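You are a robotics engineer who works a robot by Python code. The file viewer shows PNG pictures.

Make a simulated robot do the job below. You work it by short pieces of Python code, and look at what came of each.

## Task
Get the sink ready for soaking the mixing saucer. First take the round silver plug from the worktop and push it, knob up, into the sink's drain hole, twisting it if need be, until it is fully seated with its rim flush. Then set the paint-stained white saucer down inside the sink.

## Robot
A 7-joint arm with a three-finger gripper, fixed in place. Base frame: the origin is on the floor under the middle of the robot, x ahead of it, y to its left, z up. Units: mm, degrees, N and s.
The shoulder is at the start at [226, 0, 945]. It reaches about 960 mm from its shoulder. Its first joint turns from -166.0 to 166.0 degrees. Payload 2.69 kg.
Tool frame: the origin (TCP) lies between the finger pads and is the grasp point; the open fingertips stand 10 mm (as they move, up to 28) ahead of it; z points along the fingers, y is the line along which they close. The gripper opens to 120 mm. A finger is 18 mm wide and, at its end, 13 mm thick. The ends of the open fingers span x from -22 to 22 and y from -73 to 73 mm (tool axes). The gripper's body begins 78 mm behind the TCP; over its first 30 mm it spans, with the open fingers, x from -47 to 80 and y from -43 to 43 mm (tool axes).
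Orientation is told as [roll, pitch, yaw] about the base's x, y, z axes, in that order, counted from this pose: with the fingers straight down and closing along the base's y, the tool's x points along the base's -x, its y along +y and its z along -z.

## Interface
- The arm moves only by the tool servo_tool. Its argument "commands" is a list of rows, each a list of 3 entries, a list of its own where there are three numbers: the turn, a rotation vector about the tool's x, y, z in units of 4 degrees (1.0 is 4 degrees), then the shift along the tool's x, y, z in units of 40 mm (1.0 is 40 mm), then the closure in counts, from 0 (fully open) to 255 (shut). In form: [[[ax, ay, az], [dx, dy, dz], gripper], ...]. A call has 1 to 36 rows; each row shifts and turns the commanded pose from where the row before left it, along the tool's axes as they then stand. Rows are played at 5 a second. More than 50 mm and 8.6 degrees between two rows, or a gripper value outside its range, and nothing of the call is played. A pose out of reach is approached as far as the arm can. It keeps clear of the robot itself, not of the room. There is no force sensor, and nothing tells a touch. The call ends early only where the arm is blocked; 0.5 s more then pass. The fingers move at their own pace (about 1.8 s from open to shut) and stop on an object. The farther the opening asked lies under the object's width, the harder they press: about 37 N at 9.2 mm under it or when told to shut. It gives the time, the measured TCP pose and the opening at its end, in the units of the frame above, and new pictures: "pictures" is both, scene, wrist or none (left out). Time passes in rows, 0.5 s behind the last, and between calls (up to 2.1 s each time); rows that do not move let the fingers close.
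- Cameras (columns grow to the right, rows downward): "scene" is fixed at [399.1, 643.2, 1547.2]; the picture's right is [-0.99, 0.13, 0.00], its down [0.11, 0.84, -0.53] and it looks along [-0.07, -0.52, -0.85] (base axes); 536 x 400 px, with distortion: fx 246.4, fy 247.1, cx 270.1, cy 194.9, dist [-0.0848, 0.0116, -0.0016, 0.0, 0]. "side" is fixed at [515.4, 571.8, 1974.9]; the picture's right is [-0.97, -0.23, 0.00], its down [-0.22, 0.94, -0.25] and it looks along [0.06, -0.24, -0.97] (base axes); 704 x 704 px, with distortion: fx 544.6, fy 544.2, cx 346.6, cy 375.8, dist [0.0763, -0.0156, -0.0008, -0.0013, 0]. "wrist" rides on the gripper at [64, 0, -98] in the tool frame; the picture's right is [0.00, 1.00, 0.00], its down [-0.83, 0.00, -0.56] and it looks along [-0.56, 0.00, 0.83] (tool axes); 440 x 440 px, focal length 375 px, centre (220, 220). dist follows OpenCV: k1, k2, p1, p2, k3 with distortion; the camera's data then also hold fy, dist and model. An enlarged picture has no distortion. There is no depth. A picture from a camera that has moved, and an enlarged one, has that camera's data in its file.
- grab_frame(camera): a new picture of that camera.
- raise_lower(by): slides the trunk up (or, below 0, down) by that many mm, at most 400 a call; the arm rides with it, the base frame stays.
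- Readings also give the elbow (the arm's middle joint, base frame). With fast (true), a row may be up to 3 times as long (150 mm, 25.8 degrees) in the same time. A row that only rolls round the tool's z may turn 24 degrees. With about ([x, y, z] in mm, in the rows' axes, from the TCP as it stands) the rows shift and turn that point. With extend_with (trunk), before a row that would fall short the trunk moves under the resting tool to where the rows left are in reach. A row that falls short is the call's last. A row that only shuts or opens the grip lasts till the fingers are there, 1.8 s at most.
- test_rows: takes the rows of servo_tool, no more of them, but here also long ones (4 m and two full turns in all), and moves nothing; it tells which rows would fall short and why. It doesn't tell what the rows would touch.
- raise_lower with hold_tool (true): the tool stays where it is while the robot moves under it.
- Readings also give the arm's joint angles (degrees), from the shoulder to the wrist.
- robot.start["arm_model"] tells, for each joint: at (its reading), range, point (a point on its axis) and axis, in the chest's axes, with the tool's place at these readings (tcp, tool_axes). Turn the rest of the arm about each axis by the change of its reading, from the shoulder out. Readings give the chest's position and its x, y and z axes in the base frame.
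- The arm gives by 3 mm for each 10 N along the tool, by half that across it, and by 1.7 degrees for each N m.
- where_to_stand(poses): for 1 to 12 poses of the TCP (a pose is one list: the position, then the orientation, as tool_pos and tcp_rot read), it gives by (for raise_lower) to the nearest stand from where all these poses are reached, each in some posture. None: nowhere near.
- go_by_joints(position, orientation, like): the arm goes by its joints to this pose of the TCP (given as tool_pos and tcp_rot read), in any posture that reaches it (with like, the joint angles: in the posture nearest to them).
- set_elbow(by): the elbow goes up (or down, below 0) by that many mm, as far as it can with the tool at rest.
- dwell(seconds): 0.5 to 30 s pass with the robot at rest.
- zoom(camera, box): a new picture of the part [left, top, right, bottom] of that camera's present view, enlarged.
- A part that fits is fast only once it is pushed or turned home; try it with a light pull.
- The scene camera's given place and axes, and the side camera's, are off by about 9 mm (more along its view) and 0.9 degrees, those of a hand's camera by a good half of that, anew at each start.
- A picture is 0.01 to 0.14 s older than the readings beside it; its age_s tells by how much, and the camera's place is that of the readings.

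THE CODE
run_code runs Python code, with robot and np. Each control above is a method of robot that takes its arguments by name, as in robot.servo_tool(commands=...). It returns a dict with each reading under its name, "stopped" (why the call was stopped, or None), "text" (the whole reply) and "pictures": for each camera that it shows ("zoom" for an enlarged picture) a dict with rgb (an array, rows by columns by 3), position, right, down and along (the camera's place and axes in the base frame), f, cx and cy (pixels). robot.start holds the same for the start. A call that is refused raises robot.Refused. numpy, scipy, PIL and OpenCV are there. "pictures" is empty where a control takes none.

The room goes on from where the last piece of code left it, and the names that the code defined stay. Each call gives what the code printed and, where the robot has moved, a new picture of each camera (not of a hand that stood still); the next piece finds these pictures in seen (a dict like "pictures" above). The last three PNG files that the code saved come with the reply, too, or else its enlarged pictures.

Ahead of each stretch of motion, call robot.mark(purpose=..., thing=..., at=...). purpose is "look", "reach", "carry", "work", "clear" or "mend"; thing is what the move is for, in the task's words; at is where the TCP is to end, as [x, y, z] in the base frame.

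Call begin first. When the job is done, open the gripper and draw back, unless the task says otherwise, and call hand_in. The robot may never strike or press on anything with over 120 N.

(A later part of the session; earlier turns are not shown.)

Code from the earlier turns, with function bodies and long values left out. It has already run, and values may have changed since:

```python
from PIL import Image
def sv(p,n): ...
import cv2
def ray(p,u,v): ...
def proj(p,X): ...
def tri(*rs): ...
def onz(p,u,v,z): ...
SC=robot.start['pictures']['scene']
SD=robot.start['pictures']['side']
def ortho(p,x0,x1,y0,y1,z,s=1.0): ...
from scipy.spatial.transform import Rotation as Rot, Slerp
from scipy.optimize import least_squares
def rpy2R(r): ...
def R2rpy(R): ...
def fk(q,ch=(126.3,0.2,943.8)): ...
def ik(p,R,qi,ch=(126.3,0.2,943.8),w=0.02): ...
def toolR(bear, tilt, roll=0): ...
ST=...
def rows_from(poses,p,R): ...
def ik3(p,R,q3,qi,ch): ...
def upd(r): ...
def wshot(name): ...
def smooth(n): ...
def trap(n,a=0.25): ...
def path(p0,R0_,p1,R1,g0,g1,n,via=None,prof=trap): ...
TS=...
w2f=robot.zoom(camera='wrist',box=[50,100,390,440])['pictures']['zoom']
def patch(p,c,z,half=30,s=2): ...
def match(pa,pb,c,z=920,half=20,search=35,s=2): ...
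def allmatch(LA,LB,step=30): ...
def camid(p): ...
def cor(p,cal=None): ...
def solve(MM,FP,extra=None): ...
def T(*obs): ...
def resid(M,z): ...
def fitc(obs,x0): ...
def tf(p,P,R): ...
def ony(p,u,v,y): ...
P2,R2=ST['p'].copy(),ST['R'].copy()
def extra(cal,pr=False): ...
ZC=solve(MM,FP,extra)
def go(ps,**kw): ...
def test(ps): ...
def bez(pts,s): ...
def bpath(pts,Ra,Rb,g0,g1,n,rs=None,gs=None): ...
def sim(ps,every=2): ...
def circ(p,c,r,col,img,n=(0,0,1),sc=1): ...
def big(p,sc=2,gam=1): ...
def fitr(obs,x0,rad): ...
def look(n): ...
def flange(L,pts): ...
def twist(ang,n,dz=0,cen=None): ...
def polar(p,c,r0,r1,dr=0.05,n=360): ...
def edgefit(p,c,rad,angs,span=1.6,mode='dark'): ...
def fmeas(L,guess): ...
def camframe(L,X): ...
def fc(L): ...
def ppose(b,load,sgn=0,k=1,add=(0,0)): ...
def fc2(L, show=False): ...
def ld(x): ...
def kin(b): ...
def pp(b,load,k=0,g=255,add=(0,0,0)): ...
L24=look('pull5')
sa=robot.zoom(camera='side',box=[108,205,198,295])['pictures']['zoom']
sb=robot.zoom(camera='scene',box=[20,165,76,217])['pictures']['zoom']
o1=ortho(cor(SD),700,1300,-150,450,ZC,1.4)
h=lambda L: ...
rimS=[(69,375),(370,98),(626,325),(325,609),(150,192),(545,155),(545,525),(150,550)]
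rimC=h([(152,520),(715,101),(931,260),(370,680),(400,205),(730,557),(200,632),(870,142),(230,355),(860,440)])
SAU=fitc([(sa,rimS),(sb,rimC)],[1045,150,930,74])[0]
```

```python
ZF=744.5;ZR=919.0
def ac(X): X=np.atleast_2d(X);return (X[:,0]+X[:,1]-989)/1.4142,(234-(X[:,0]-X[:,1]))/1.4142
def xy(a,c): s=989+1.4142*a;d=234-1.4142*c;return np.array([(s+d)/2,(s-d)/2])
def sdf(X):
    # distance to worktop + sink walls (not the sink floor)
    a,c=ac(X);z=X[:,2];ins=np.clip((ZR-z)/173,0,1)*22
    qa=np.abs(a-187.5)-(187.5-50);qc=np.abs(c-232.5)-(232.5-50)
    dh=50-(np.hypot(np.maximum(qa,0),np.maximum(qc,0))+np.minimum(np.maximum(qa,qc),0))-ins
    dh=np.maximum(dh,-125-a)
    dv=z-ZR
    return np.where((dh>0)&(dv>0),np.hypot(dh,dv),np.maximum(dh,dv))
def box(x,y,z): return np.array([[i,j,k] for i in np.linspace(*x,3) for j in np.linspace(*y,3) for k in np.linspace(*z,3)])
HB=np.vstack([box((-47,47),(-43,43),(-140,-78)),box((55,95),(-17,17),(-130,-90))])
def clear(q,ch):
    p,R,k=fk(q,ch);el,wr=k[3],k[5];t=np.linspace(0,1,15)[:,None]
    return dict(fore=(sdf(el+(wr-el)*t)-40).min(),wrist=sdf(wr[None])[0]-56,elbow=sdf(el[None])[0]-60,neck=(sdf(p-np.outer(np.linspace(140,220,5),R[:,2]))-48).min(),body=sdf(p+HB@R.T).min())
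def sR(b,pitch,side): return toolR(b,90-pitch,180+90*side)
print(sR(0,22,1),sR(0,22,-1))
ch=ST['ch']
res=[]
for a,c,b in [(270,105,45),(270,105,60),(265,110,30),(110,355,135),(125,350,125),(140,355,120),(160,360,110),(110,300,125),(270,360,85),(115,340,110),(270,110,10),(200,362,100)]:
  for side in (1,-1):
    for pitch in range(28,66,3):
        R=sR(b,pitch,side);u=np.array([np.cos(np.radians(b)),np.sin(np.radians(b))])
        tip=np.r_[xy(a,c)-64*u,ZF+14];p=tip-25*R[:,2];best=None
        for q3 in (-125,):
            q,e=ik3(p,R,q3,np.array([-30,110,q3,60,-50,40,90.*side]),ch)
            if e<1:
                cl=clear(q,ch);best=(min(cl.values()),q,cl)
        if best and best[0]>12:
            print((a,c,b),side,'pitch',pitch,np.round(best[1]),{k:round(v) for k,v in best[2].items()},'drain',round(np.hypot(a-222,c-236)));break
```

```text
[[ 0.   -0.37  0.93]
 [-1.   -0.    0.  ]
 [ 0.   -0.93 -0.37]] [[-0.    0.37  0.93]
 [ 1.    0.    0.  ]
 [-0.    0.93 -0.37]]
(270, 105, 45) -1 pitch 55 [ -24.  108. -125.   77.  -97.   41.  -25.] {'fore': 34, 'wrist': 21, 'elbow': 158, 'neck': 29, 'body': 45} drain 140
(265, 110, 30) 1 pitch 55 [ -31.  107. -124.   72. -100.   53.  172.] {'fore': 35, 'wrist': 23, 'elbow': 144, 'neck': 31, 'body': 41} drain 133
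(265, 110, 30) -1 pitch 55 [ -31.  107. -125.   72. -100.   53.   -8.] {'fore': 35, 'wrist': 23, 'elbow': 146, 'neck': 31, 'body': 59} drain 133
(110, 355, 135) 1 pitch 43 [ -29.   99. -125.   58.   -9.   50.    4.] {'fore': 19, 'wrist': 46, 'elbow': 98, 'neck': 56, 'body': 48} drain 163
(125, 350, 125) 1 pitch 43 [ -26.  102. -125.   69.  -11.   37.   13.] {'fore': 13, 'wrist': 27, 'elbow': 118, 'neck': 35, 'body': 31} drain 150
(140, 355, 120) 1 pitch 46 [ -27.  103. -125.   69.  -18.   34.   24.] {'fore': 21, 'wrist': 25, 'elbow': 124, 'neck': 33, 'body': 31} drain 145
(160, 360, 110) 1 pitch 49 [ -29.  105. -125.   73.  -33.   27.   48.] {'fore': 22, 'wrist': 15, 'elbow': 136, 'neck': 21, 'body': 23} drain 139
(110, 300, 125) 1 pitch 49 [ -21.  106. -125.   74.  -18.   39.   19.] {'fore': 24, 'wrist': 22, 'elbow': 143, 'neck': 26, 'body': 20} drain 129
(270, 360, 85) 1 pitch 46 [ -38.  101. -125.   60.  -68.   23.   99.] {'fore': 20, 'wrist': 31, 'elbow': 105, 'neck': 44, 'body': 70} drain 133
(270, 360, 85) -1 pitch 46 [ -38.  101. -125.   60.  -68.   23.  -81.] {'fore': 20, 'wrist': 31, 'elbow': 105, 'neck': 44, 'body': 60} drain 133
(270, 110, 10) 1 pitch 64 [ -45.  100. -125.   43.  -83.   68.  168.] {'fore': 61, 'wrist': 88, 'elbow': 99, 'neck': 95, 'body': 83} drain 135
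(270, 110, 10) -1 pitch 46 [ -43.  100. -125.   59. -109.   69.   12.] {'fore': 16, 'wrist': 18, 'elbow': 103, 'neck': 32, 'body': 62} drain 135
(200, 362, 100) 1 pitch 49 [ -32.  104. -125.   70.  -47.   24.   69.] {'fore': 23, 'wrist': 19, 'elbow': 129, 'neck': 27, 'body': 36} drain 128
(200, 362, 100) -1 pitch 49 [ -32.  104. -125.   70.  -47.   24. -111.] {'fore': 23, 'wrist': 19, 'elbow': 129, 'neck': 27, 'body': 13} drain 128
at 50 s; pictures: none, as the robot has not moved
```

```python
BG=12;PH=22
Rs=sR(BG,PH,-1);ug=np.array([np.cos(np.radians(BG)),np.sin(np.radians(BG)),0])
TIPZ=21.5
def at_tip(tip,R,w): return np.array(tip)-R@np.array([0,-w/2,TIPZ])   # TCP that puts the thumb pad's tip there
tipg=np.r_[SAU[:2],ZC+14]-64*ug
pgs=at_tip(tipg,Rs,17);pres=pgs-48*ug+[0,0,24]
print(pgs,pres)
def sim2(ps,q=None,every=3):
    q=ST['q'].copy() if q is None else q.copy();worst=999
    for i,(P,Q,g) in enumerate(ps):
        q,e=ik(P,Q,q,ST['ch']);cl=clear(q,ST['ch']);worst=min(worst,min(cl.values()))
        if i%every==0 or i==len(ps)-1:
            pts=np.vstack([P+HB@Q.T,fk(q,ST['ch'])[2][5]])
            print(np.round(P),np.round(q),round(e,1),{k:round(v) for k,v in cl.items()},'spout',round(np.linalg.norm(pts-[611,709,1125],axis=1).min()))
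    print('worst',round(worst));return q
a0=pp(22,0.5)
sm=lambda s,a,b:float(np.clip((s-a)/(b-a),0,1))
go1=bpath([a0[0],a0[0]+[-8,-5,130],[660,500,1090],[800,140,1060],pres],a0[1],Rs,185,219,30,rs=lambda s:sm(s,0.05,0.93),gs=lambda s:sm(s,0.3,0.8))
rw=rows_from(go1,a0[0],a0[1]);print(max(np.linalg.norm(r[0])*4 for r in rw),max(np.linalg.norm(r[1])*40 for r in rw))
test(go1+[(pgs,Rs,219)])
qg=sim2(go1+[(pgs,Rs,219)])
for a,c,b,pf in ((255,118,10,50),(255,118,0,48),(255,118,5,52),(260,115,5,50)):
    u=np.array([np.cos(np.radians(b)),np.sin(np.radians(b)),0]);R=sR(b,pf,-1)
    pe=at_tip(np.r_[xy(a,c),ZF+10]-68*u,R,16)
    g2=bpath([pgs,pgs+[-20,0,90],[760,420,1090],pe+[-25,-5,200],pe],Rs,R,255,255,30)
    print(a,c,b,pf,xy(a,c));sim2(g2,qg,40)
```

```text
[964.81 130.49 944.39] [917.86 120.51 968.39]
4.528593384631871 35.4943867540503
every row is in reach
[591. 698. 782.] [ -49.   89.  -97.   40. -115.   73.   72.] 0.0 {'fore': 36, 'wrist': 63, 'elbow': 53, 'neck': 71, 'body': 87} spout 183
[592. 691. 817.] [ -47.   92.  -96.   44. -114.   76.   73.] 0.0 {'fore': 65, 'wrist': 82, 'elbow': 68, 'neck': 84, 'body': 86} spout 148
[603. 654. 884.] [ -40.   98.  -96.   56. -113.   84.   68.] 0.0 {'fore': 117, 'wrist': 121, 'elbow': 107, 'neck': 98, 'body': 92} spout 88
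[632. 577. 952.] [ -28.  107.  -96.   73. -112.   90.   60.] 0.0 {'fore': 170, 'wrist': 162, 'elbow': 161, 'neck': 116, 'body': 100} spout 80
[669. 489. 997.] [ -13.  114.  -94.   89. -111.   90.   50.] 0.0 {'fore': 204, 'wrist': 188, 'elbow': 216, 'neck': 133, 'body': 96} spout 147
[ 712.  395. 1023.] [   4.  119.  -91.  103. -113.   86.   38.] 0.0 {'fore': 212, 'wrist': 196, 'elbow': 274, 'neck': 144, 'body': 105} spout 234
[ 760.  300. 1033.] [  21.  121.  -90.  113. -119.   77.   26.] 0.0 {'fore': 201, 'wrist': 185, 'elbow': 333, 'neck': 141, 'body': 108} spout 329
[ 815.  210. 1025.] [  37.  121.  -92.  117. -130.   63.   14.] 0.0 {'fore': 173, 'wrist': 157, 'elbow': 384, 'neck': 121, 'body': 96} spout 431
[873. 144. 999.] [  44.  117.  -99.  114. -144.   49.    5.] 0.0 {'fore': 133, 'wrist': 117, 'elbow': 400, 'neck': 84, 'body': 69} spout 517
[910. 122. 974.] [  43.  113. -102.  108. -147.   45.    3.] 0.0 {'fore': 106, 'wrist': 90, 'elbow': 383, 'neck': 59, 'body': 44} spout 551
[965. 130. 944.] [  36.  108. -106.   96. -149.   40.    1.] 0.0 {'fore': 74, 'wrist': 58, 'elbow': 332, 'neck': 30, 'body': 15} spout 568
worst 15
255 118 10 50 [708.37 641.25]
[964. 131. 947.] [  37.  108. -106.   96. -149.   40.    1.] 0.0 {'fore': 76, 'wrist': 60, 'elbow': 333, 'neck': 32, 'body': 17} spout 567
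[634. 628. 776.] [ -39.   96. -113.   60. -115.   74.    7.] 0.0 {'fore': 19, 'wrist': 23, 'elbow': 81, 'neck': 33, 'body': 57} spout 222
worst 17
255 118 0 48 [708.37 641.25]
[964. 131. 947.] [  37.  108. -106.   96. -149.   40.    1.] 0.0 {'fore': 76, 'wrist': 60, 'elbow': 333, 'neck': 32, 'body': 17} spout 567
[632. 641. 776.] [ -48.   92. -112.   45. -116.   80.   10.] 0.0 {'fore': 15, 'wrist': 39, 'elbow': 62, 'neck': 51, 'body': 70} spout 221
worst 15
255 118 5 52 [708.37 641.25]
[964. 131. 947.] [  37.  108. -106.   96. -149.   40.    1.] 0.0 {'fore': 76, 'wrist': 60, 'elbow': 333, 'neck': 32, 'body': 17} spout 567
[634. 635. 776.] [ -43.   94. -112.   51. -112.   77.    6.] 0.0 {'fore': 26, 'wrist': 41, 'elbow': 73, 'neck': 51, 'body': 68} spout 217
worst 17
260 115 5 50 [714.03 642.66]
[964. 131. 947.] [  37.  108. -106.   96. -149.   40.    1.] 0.0 {'fore': 76, 'wrist': 60, 'elbow': 333, 'neck': 32, 'body': 17} spout 567
[639. 636. 776.] [ -43.   94. -112.   51. -114.   77.    7.] 0.0 {'fore': 21, 'wrist': 38, 'elbow': 70, 'neck': 49, 'body': 70} spout 219
worst 17
at 50 s; pictures: scene, wrist, side
```

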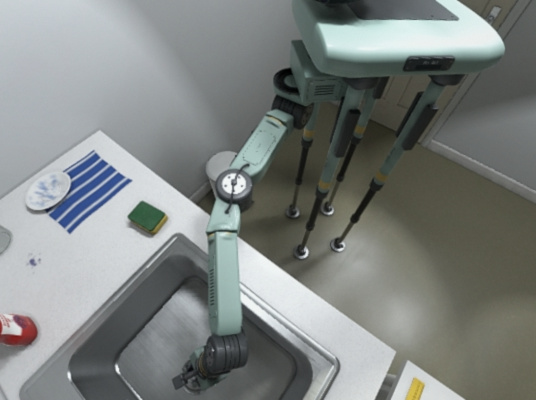

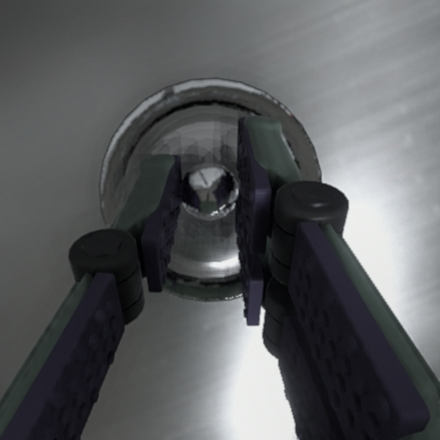

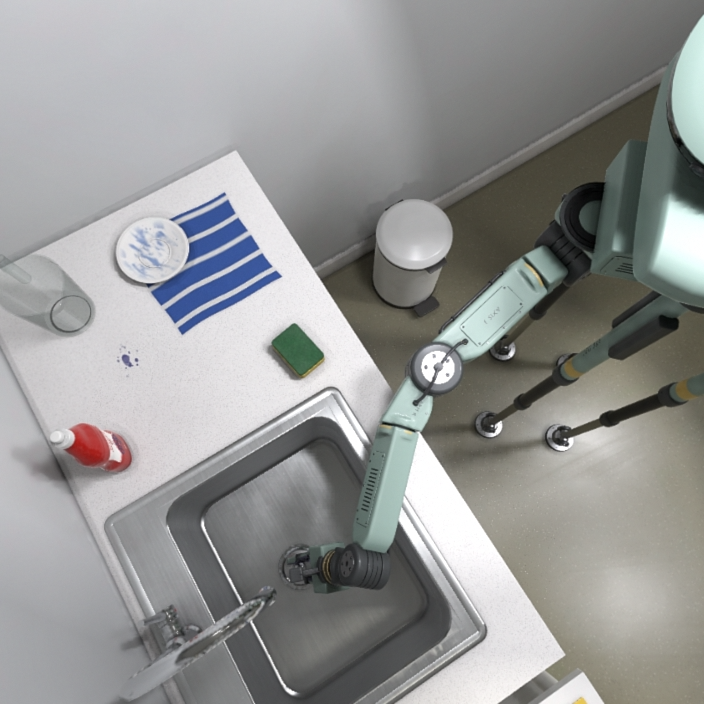

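```python
b=22;f_=np.array([np.cos(np.radians(b)),np.sin(np.radians(b)),0])
ad=0.85*f_+[0,0,-1.05]
robot.mark(purpose='work',thing='round silver plug into the drain hole',at=[593.5,699.5,781.5])
r=go([pp(22,0,add=ad),pp(22,4,add=ad),pp(22,9,add=ad),pp(22,12,add=ad),pp(22,12,add=ad),pp(22,6,add=ad),pp(22,1.0,add=ad),pp(22,0.8,add=ad)])
L25=look('seated');print(*fc2(L25))
```

```text
clock: 51.5 | tool_pos: [593.2, 699.7, 782.2] | tcp_rot: [0.0, 31.5, -158.1] | grip_width: 20.2 | joint angles: [-49.5, 88.6, -96.9, 38.9, -115.4, 73.2, 72.2] | elbow: [431.9, 294.8, 1015.1] | joints allow a turn about the tool's z of: [100.0, -240.0] | trunk travel left (down, up): [-607.0, 7.0] | chest position: [124.3, 0.1, 1027.6] | chest axes: [[1.0, 0.0, 0.0001], [0.0, 1.0, 0.0001], [-0.0001, -0.0001, 1.0]] | stopped: None
cmd [592.34 698.31 778.5 ] err [0.86 1.39 3.7 ] [ 0.11 -0.28 -0.1 ]
disc if unmoved [600.18 702.35 748.89]
[ -2.84 -11.38 150.14] 94
at 52 s; pictures: scene, wrist, side, z1.png, z2.png, z3.png
```

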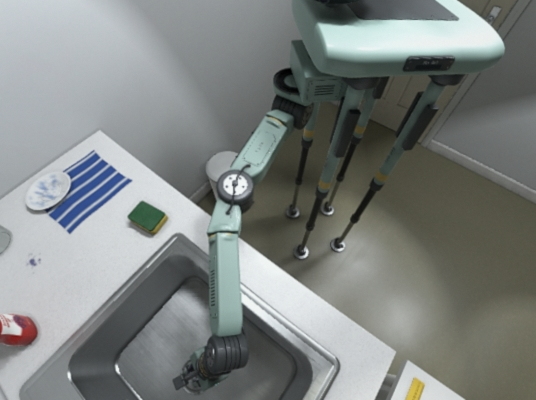

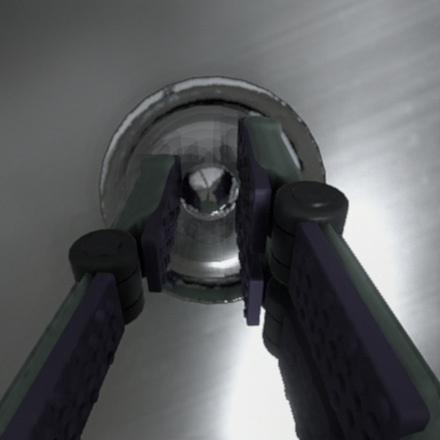

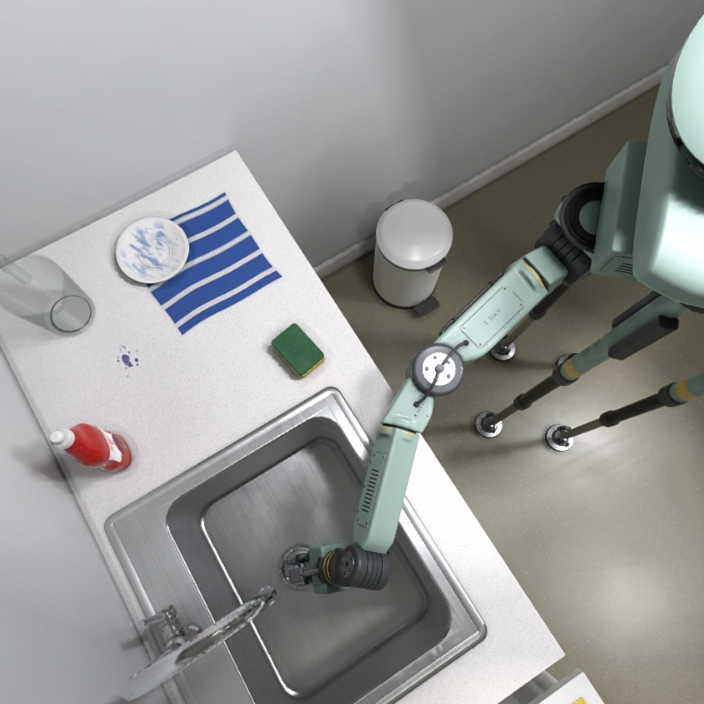

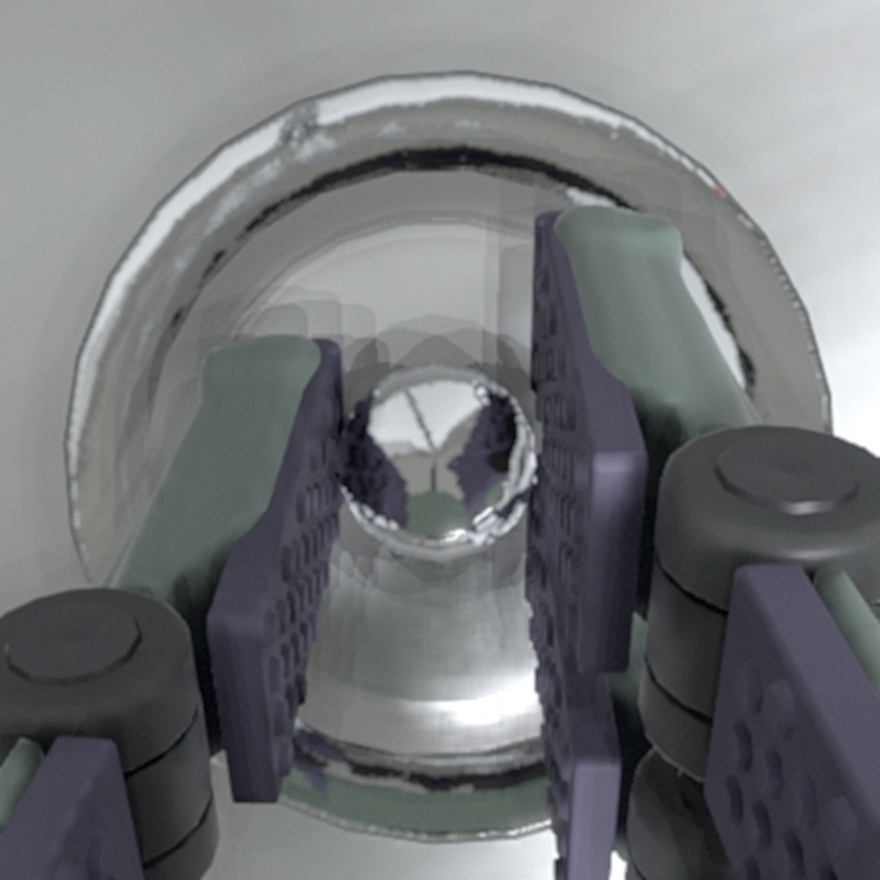

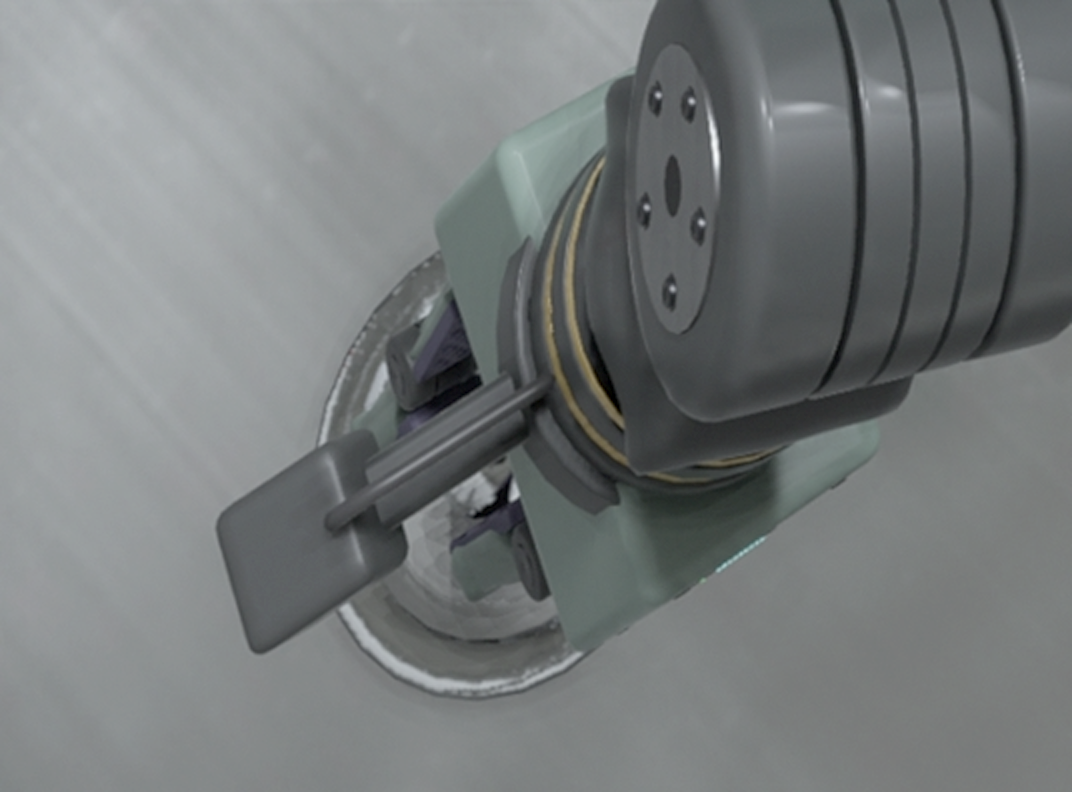

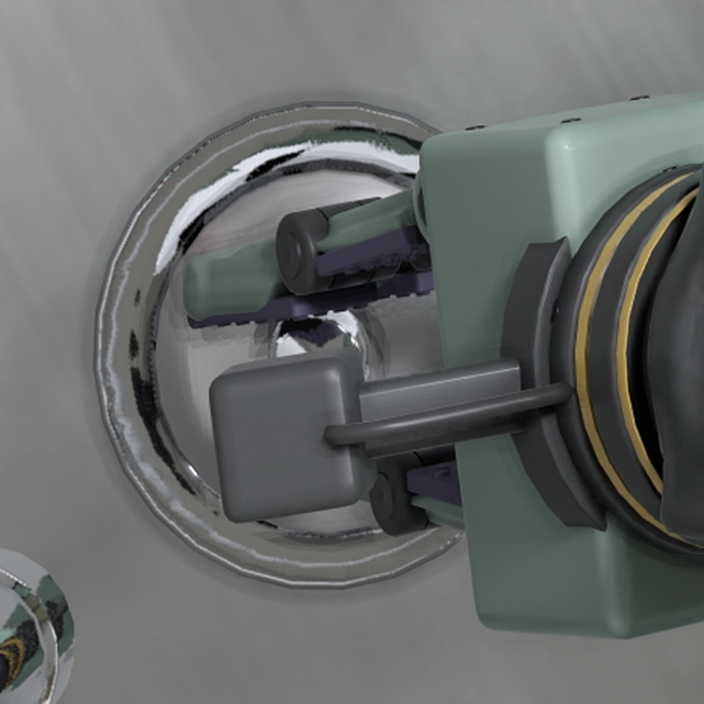

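```python
l_=np.array([-f_[1],f_[0],0])
c=ST['cp']+1.2*(-0.86*l_+0.6*f_);Q=ST['cR']
r=go([(c,Q,255),(c-[0,0,5],Q,255),(c-[0,0,9],Q,255),(c-[0,0,4],Q,255),(c,Q,255),(c,Q,255)])
L26=look('seated2');print(*fc2(L26))
robot.mark(purpose='clear',thing='round silver plug',at=[float(x) for x in c+[0,-5,45]])
go1=bpath([c,c+[-8,-5,130],[660,500,1090],[800,140,1060],pres],Q,Rs,180,219,30,rs=lambda s:sm(s,0.05,0.93),gs=lambda s:sm(s,0.3,0.8))
r=go([(c,Q,180),(c+[0,0,0.5],Q,180)]+go1[:4])
L27=look('off')
```

```text
clock: 52.8 | tool_pos: [594.4, 697.7, 782.2] | tcp_rot: [0.0, 31.6, -158.1] | grip_width: 20.2 | joint angles: [-49.3, 88.6, -97.0, 38.9, -115.4, 73.1, 72.1] | elbow: [435.3, 295.9, 1013.6] | joints allow a turn about the tool's z of: [100.0, -240.0] | trunk travel left (down, up): [-607.0, 7.0] | chest position: [124.3, 0.2, 1027.7] | chest axes: [[1.0, 0.0, 0.0001], [0.0, 1.0, 0.0001], [-0.0001, -0.0001, 1.0]] | stopped: None
cmd [593.39 697.63 778.5 ] err [1.01 0.07 3.7 ] [ 0.15 -0.37 -0.1 ]
disc if unmoved [601.43 700.37 748.9 ]
[ -4.08  -9.77 150.26] 94
clock: 54.9 | tool_pos: [597.3, 691.2, 820.0] | tcp_rot: [-0.1, 31.6, -158.2] | grip_width: 34.7 | joint angles: [-46.5, 91.7, -96.0, 43.8, -114.3, 76.2, 72.6] | elbow: [448.1, 287.0, 1035.4] | joints allow a turn about the tool's z of: [100.0, -240.0] | trunk travel left (down, up): [-607.0, 7.0] | chest position: [124.4, 0.2, 1027.8] | chest axes: [[1.0, 0.0, 0.0], [0.0, 1.0, 0.0], [0.0, 0.0, 1.0]] | stopped: None
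cmd [593.53 690.9  815.6 ] err [3.77 0.3  4.4 ] [ 0.23 -0.34 -0.15]
disc if unmoved [604.31 693.91 786.7 ]
at 55 s; pictures: scene, wrist, side, z1.png, z2.png, z3.png
```

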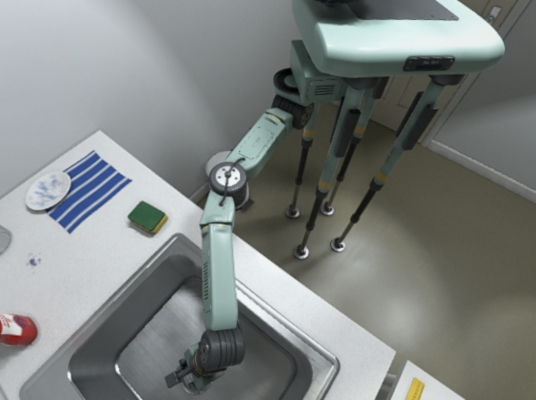

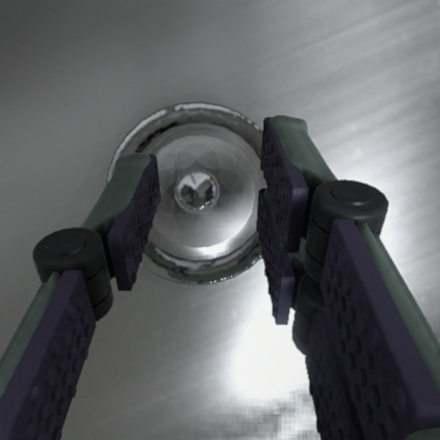

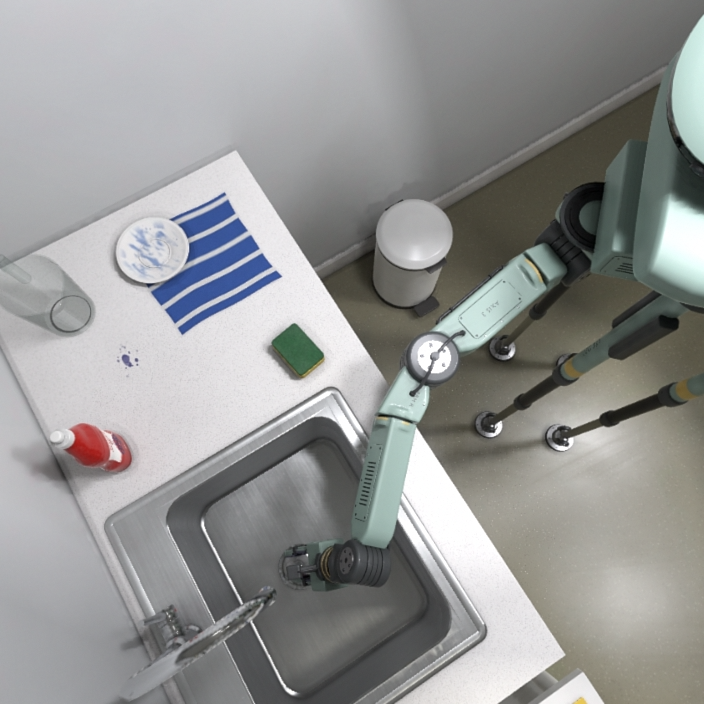

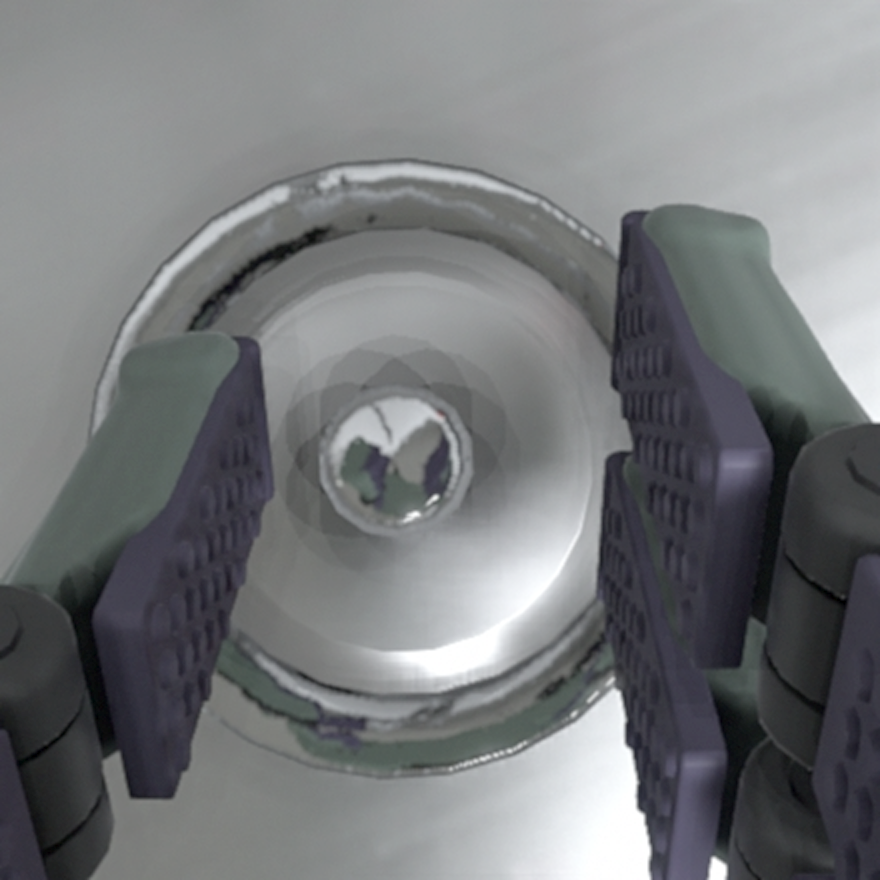

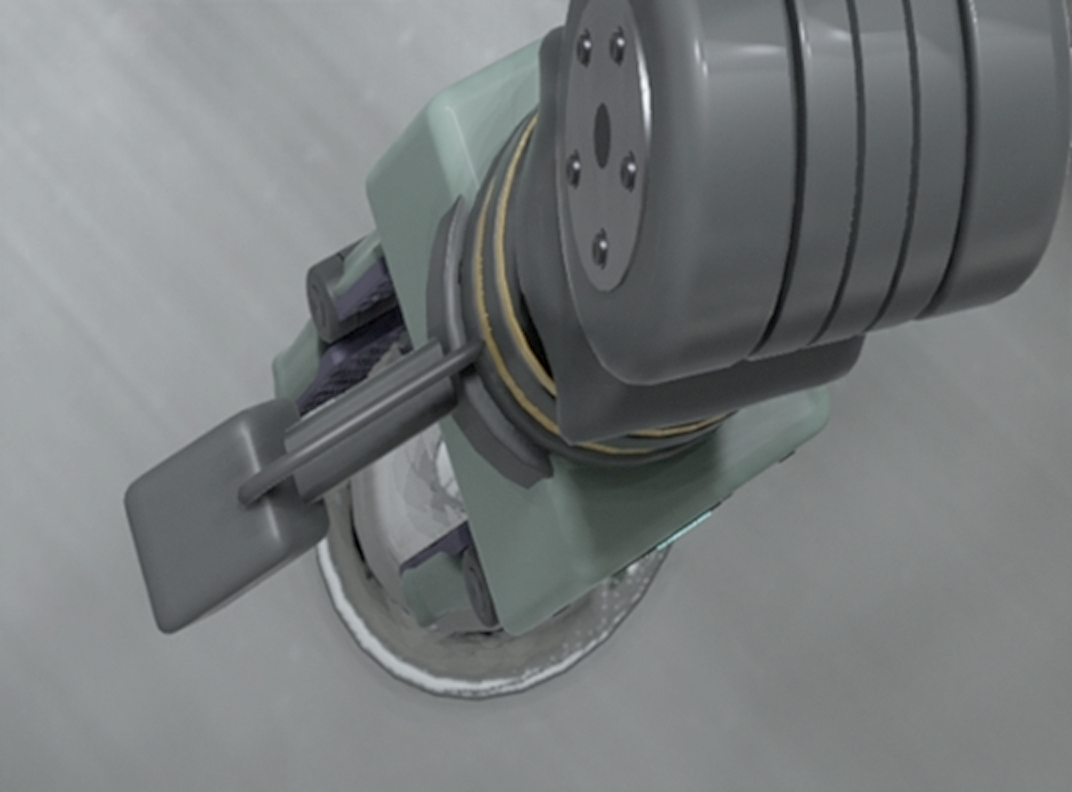

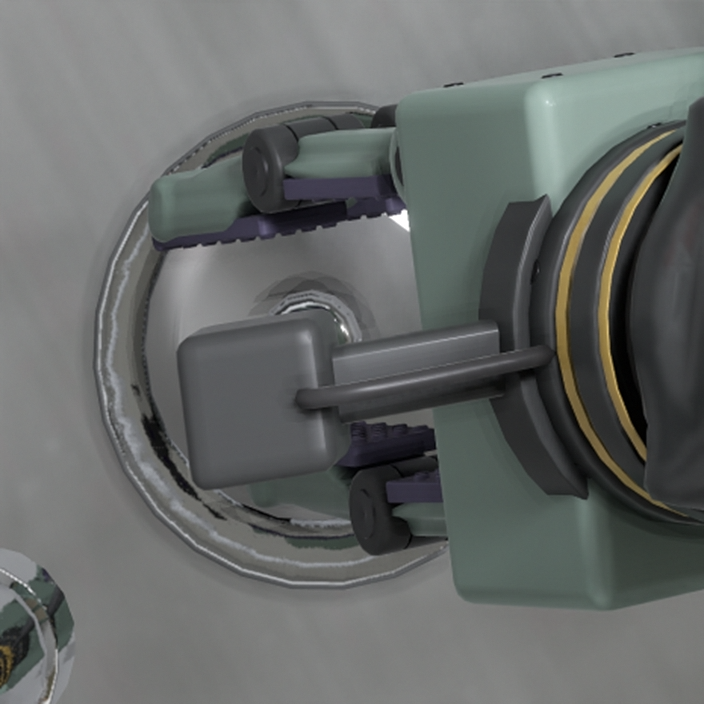

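```python
robot.mark(purpose='reach',thing='paint-stained white saucer',at=[float(x) for x in pgs])
c=ST['cp'].copy()
go2=bpath([c,c+[5,-25,100],[660,500,1085],[800,140,1060],pres],ST['cR'],Rs,180,219,28,rs=lambda s:sm(s,0.0,0.93),gs=lambda s:sm(s,0.3,0.8))
test(go2)
r=go(go2)
W30=wshot('presaucer');P30,R30=ST['p'].copy(),ST['R'].copy()
w30=robot.zoom(camera='wrist',box=[100,0,340,240])['pictures']['zoom']; Image.fromarray(big(w30,2)).save('z1.png')
s30=robot.zoom(camera='scene',box=[15,140,125,230])['pictures']['zoom']; Image.fromarray(big(s30,2)).save('z2.png')
d30=robot.zoom(camera='side',box=[110,190,270,350])['pictures']['zoom']; sv(d30,'z3.png')
```

```text
every row is in reach
clock: 60.7 | tool_pos: [917.6, 121.3, 973.0] | tcp_rot: [68.1, 0.1, -78.2] | grip_width: 16.7 | joint angles: [44.3, 101.3, -94.2, 107.0, -147.9, 50.3, -8.9] | elbow: [501.2, -221.9, 1097.9] | joints allow a turn about the tool's z of: [240.0, -190.0] | trunk travel left (down, up): [-607.0, 7.0] | chest position: [126.6, 0.0, 1031.2] | chest axes: [[1.0, 0.0, -0.0001], [0.0, 1.0, 0.0], [0.0001, 0.0, 1.0]] | stopped: None
cmd [917.86 120.51 968.39] err [-0.26  0.79  4.61] [ 0.12 -0.08 -0.2 ]
at 61 s; pictures: scene, wrist, side, z1.png, z2.png, z3.png
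```

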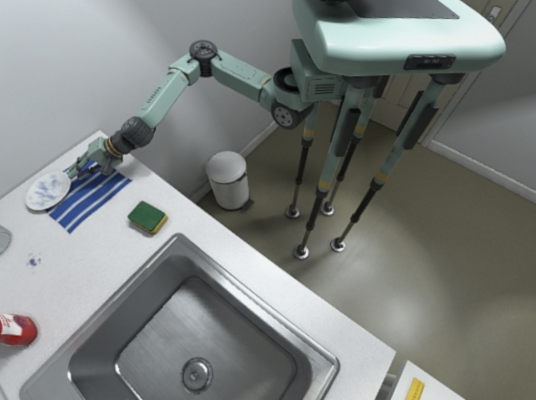

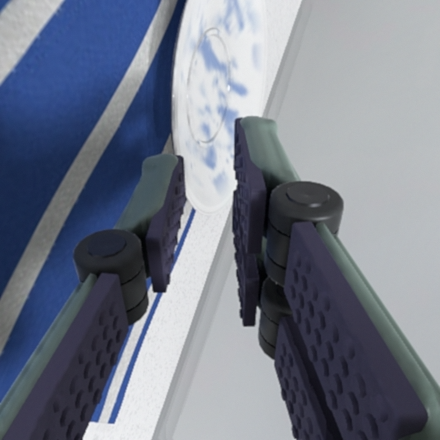

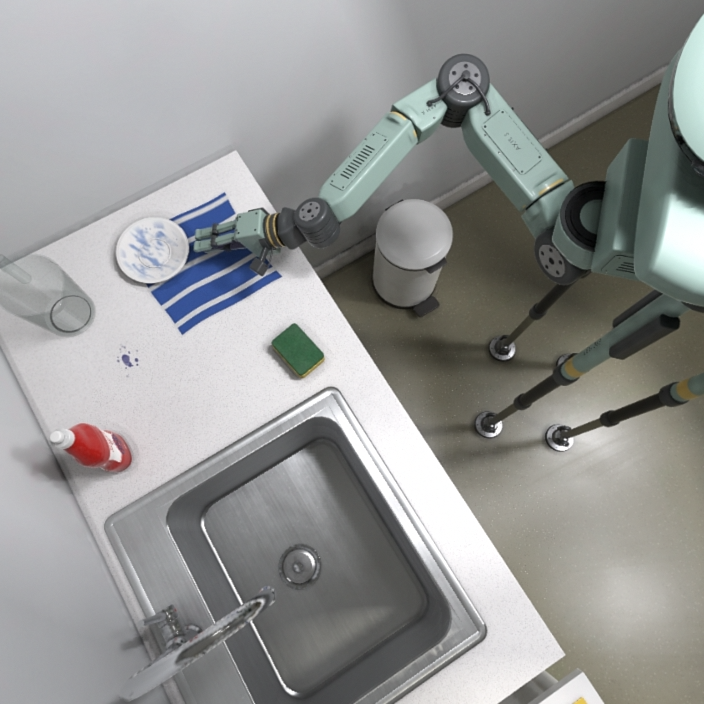

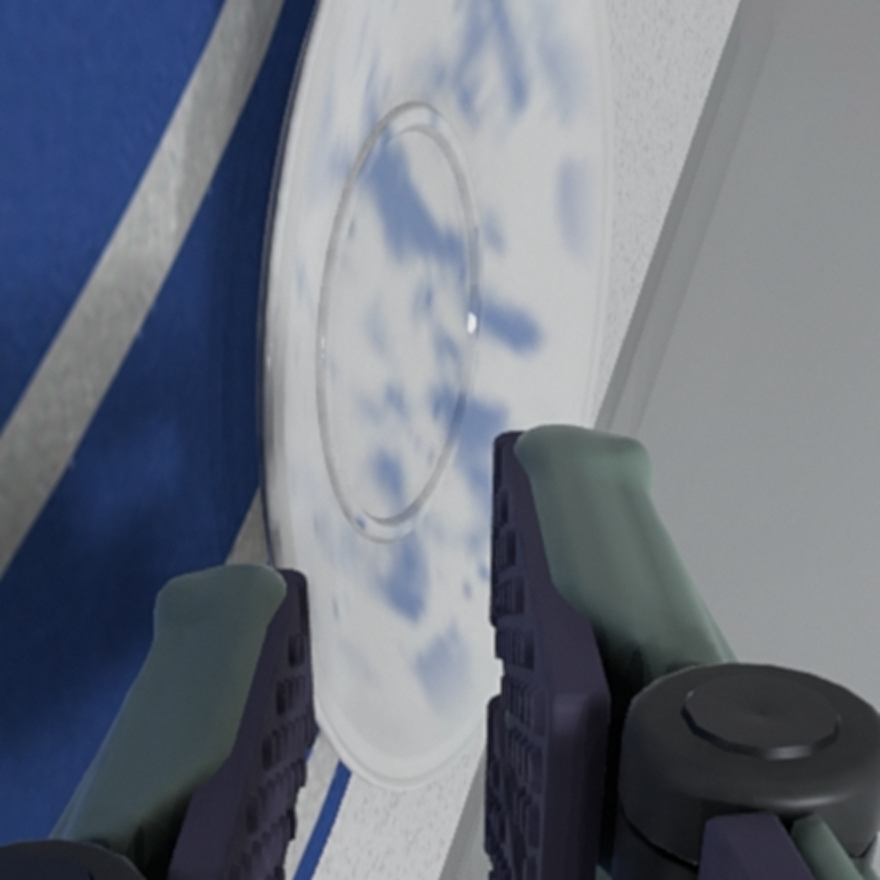

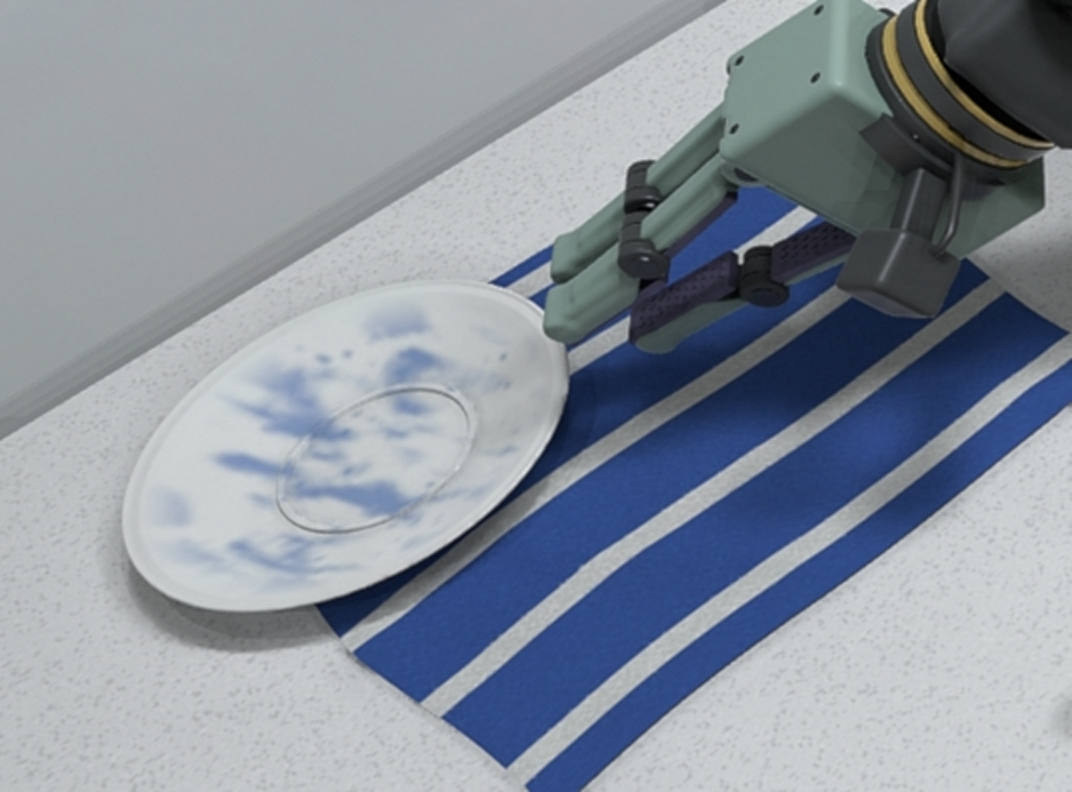

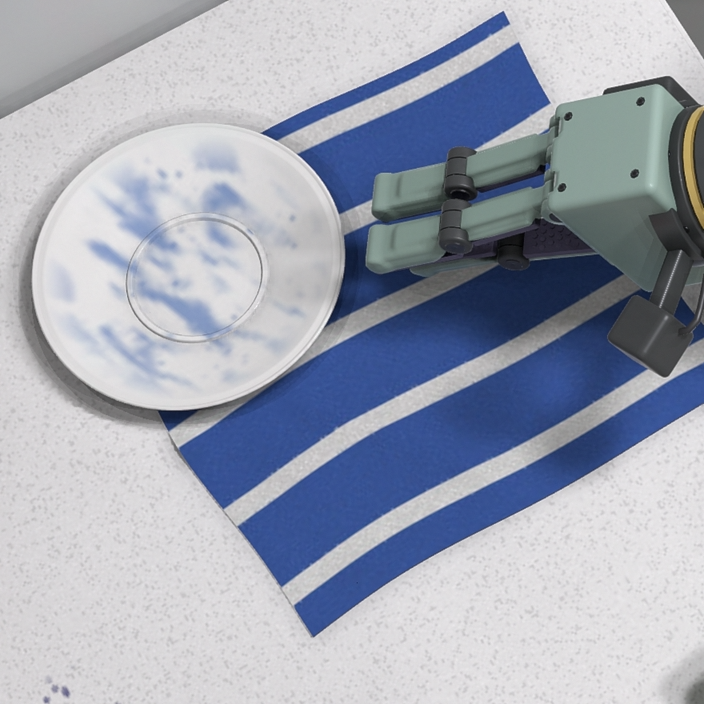

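```python
feat=[((299,187),(503,239),(482,574)),((331,189),(545,231),(467,590)),((532,267),(816,236),(335,608)),((534,316),(823,285),(318,527)),((323,383),(544,437),(428,298)),((428,442),(689,458),(352,225)),((456,290),(724,292),(361,523))]
def adj(p,x):
    c=cor(p);A=np.array([c['right'],c['down'],c['along']]).T;B=Rot.from_rotvec(np.radians(x[3:6])).as_matrix()@A
    c['position']=c['position']+x[:3];c['right'],c['down'],c['along']=B.T;return c
rimW=h([(318,0),(275,180),(258,370),(268,545),(400,790),(608,150),(598,400)])
def f(x):
    c=adj(w30,x);res=[]
    for a,b,w in feat:
        rs=[ray(cor(sa),*a),ray(cor(sb),b[0]/2,b[1]/2),ray(c,w[0]/2,w[1]/2)];X,_=tri(*rs)
        for o,d in rs: res+=list(np.cross(X-o,d)/0.3)
    return np.r_[res,x[:3]/4,x[3:]/0.2]
rs_=least_squares(f,np.zeros(6),loss='soft_l1');X30=rs_.x;print(X30,np.sqrt(np.mean(rs_.fun**2)),np.sqrt(np.diag(np.linalg.inv(rs_.jac.T@rs_.jac))))
c30=adj(w30,X30)
CAMT=tf(w2f,P2,R2)   # camera in the tool frame in which the fingertips were measured
def toolpose(c):
    A=np.array([c['right'],c['down'],c['along']]).T;B=np.array([CAMT['right'],CAMT['down'],CAMT['along']]).T
    R=A@B.T;return c['position']-R@CAMT['position'],R
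Pt,Rt=toolpose(c30);print('true tcp',Pt,'reading',P30,'cmd',ST['cp'],R2rpy(Rt))
for nm,w,s in (('thumb',(300,572),(633,343)),('f1',(497,437),(568,346))):
    X,e=tri(ray(c30,w[0]/2,w[1]/2),ray(cor(s30),s[0]/2,s[1]/2));print(nm,X,Rt.T@(X-Pt),e)
X,e=tri(ray(c30,158/2,595/2),ray(cor(s30),655/2,353/2));print('thumb back',X,Rt.T@(X-Pt),e)
print('screws',[Rt.T@(T((d30,*a),(s30,b[0]/2,b[1]/2))[0]-Pt) for a,b in (((568,117),(739,61)),((562,188),(734,129)),((640,101),(819,10)),((634,174),(815,77)))])
for u,v in rimW[:5]:
    o,d=ray(c30,u,v);ts=np.linspace(80,330,2500);X=o+np.outer(ts,d);rr=np.linalg.norm(X[:,:2]-SAU[:2],axis=1);j=np.argmax(rr<SAU[3]);print('rim edge height',round(X[j,2]-ZC,1),round(np.degrees(np.arctan2(*(X[j,:2]-SAU[:2])[::-1]))))
im=big(w30,2)
for z in (0.5,):
    pass
oa=ortho(c30,900,1010,90,230,ZC+0.5,5);ob=ortho(cor(sa),900,1010,90,230,ZC+0.5,5);wfull=adj(W30,X30);oa=ortho(wfull,880,1010,60,230,ZC+0.5,4);ob=ortho(cor(TS[3]),880,1010,60,230,ZC+0.5,4)
Image.fromarray(np.hstack([oa,ob,(oa//2+ob//2)])).save('z1.png')
pz=robot.zoom(camera='side',box=[272,538,328,594])['pictures']['zoom']; sv(pz,'z2.png')
ps_=robot.zoom(camera='scene',box=[174,354,222,396])['pictures']['zoom']; Image.fromarray(big(ps_,2,0.8)).save('z3.png')
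```

```text
[ 1.19  1.81  1.55 -0.02 -0.07 -0.05] 0.23521881639690329 [1.46 0.8  1.08 0.19 0.2  0.18]
true tcp [920.69 122.51 973.29] reading [917.6 121.3 973. ] cmd [917.86 120.51 968.39] [ 68.19  -0.11 -78.47]
thumb [932.   135.19 957.96] [10.19 -9.16 18.32] [0.56 0.56]
f1 [940.74 147.42 973.06] [20.39  8.97 22.93] [0.2 0.2]
thumb back [935.7  128.89 941.89] [  3.31 -23.21  26.5 ] [0.56 0.56]
screws [array([-16.78,  42.03, -98.87]), array([ 16.97,  42.17, -99.12]), array([ -17.88,   41.48, -134.3 ]), array([  16.88,   42.41, -135.  ])]
rim edge height 19.9 149
rim edge height 19.5 164
rim edge height 19.3 180
rim edge height 19.7 -164
rim edge height 26.8 -122
at 61 s; pictures: z1.png, z2.png, z3.png
```

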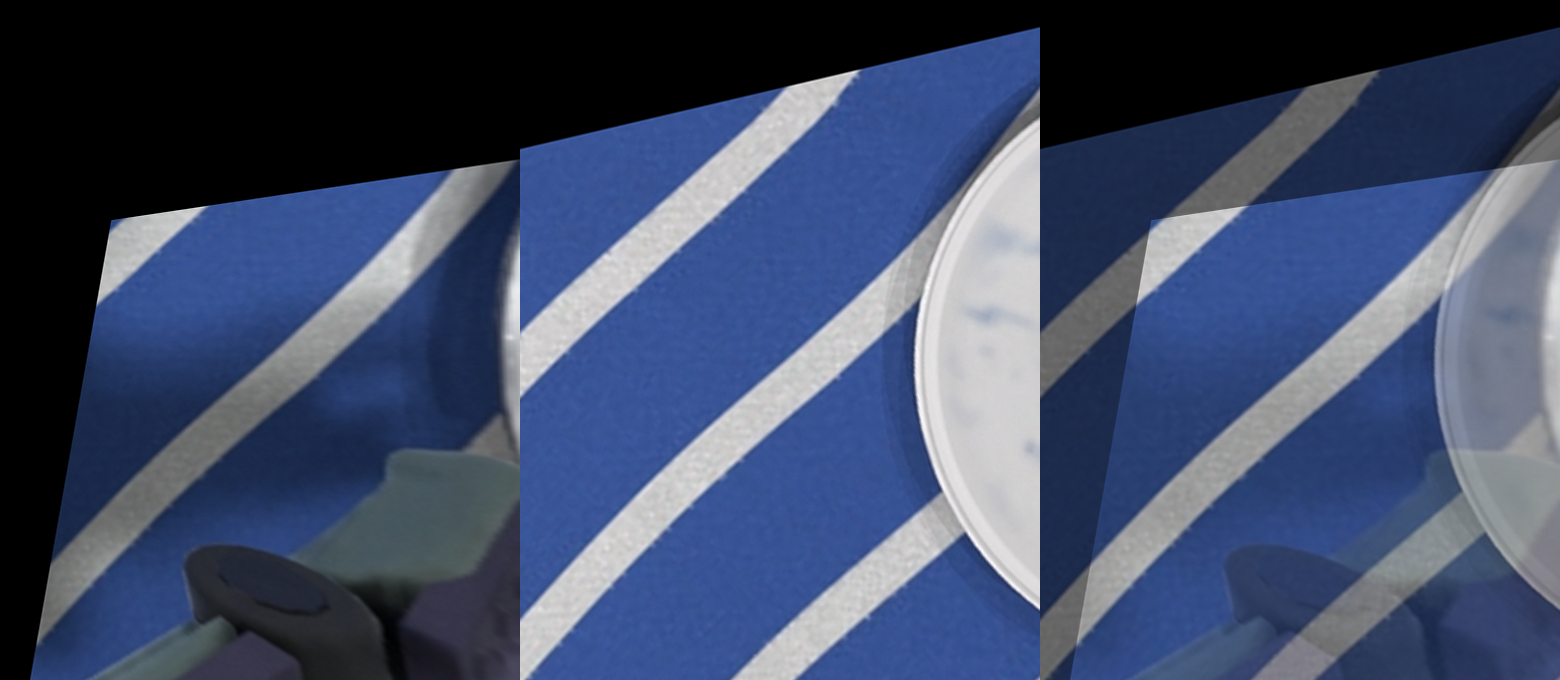

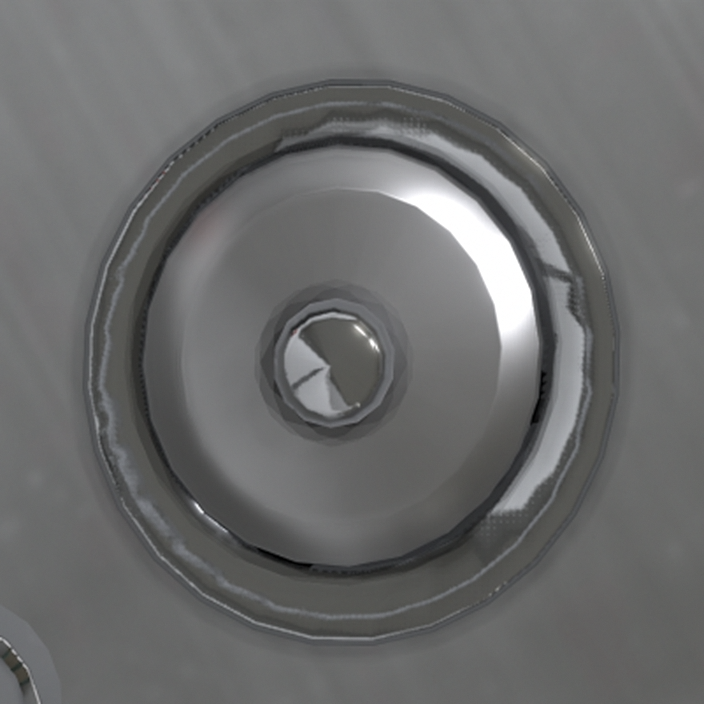

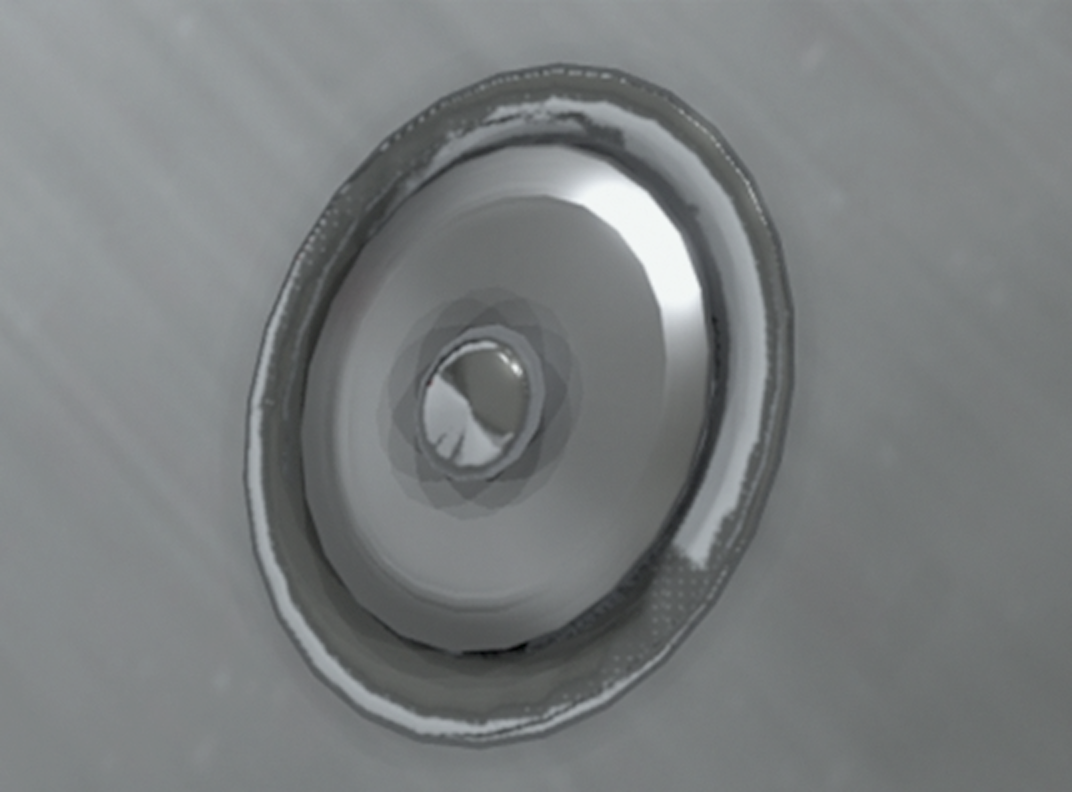

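```python
TIPZ=20.5
tipg=np.r_[SAU[:2],ZC+14.0]-62.5*ug
want=np.array(tipg)-Rt@np.array([0,-16.7/2,TIPZ])
OFF=Pt-ST['cp'];tgt=want-OFF;print(want,tgt)
c=ST['cp'].copy()
ps=bpath([c,tgt-42*ug+[0,0,6],tgt-32*ug,tgt-20*ug,tgt],ST['cR'],ST['cR'],219,219,9)
print(np.array([[(P-tgt)@ug,(P-tgt)[2]] for P,_,_ in ps]))
r=go(ps)
def slook(n):
    W=wshot(n)
    w=robot.zoom(camera='wrist',box=[100,0,340,240])['pictures']['zoom']; Image.fromarray(big(w,2)).save('z1.png')
    s=robot.zoom(camera='scene',box=[20,150,100,220])['pictures']['zoom']; Image.fromarray(big(s,2)).save('z2.png')
    d=robot.zoom(camera='side',box=[105,195,235,325])['pictures']['zoom']; sv(d,'z3.png')
    return w,s,d,ST['p'].copy(),ST['R'].copy()
L31=slook('under')
```

```text
[967.05 131.12 943.82] [964.22 129.12 938.92]
[[-46.67  27.46]
 [-44.95  21.5 ]
 [-41.09  13.06]
 [-35.01   6.09]
 [-26.73   1.98]
 [-17.57   0.42]
 [ -8.27   0.03]
 [ -2.07   0.  ]
 [  0.     0.  ]]
clock: 62.9 | tool_pos: [963.9, 129.6, 942.9] | tcp_rot: [68.3, 0.1, -77.9] | grip_width: 16.7 | joint angles: [38.7, 98.4, -97.3, 96.8, -149.7, 45.1, -10.4] | elbow: [524.3, -195.2, 1077.5] | joints allow a turn about the tool's z of: [230.0, -200.0] | trunk travel left (down, up): [-607.0, 7.0] | chest position: [125.1, -0.2, 1028.9] | chest axes: [[1.0, 0.0, -0.0001], [0.0, 1.0, 0.0], [0.0001, 0.0, 1.0]] | stopped: None
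cmd [964.22 129.12 938.92] err [-0.32  0.48  3.98] [ 0.16 -0.27  0.1 ]
at 63 s; pictures: scene, wrist, side, z1.png, z2.png, z3.png
```

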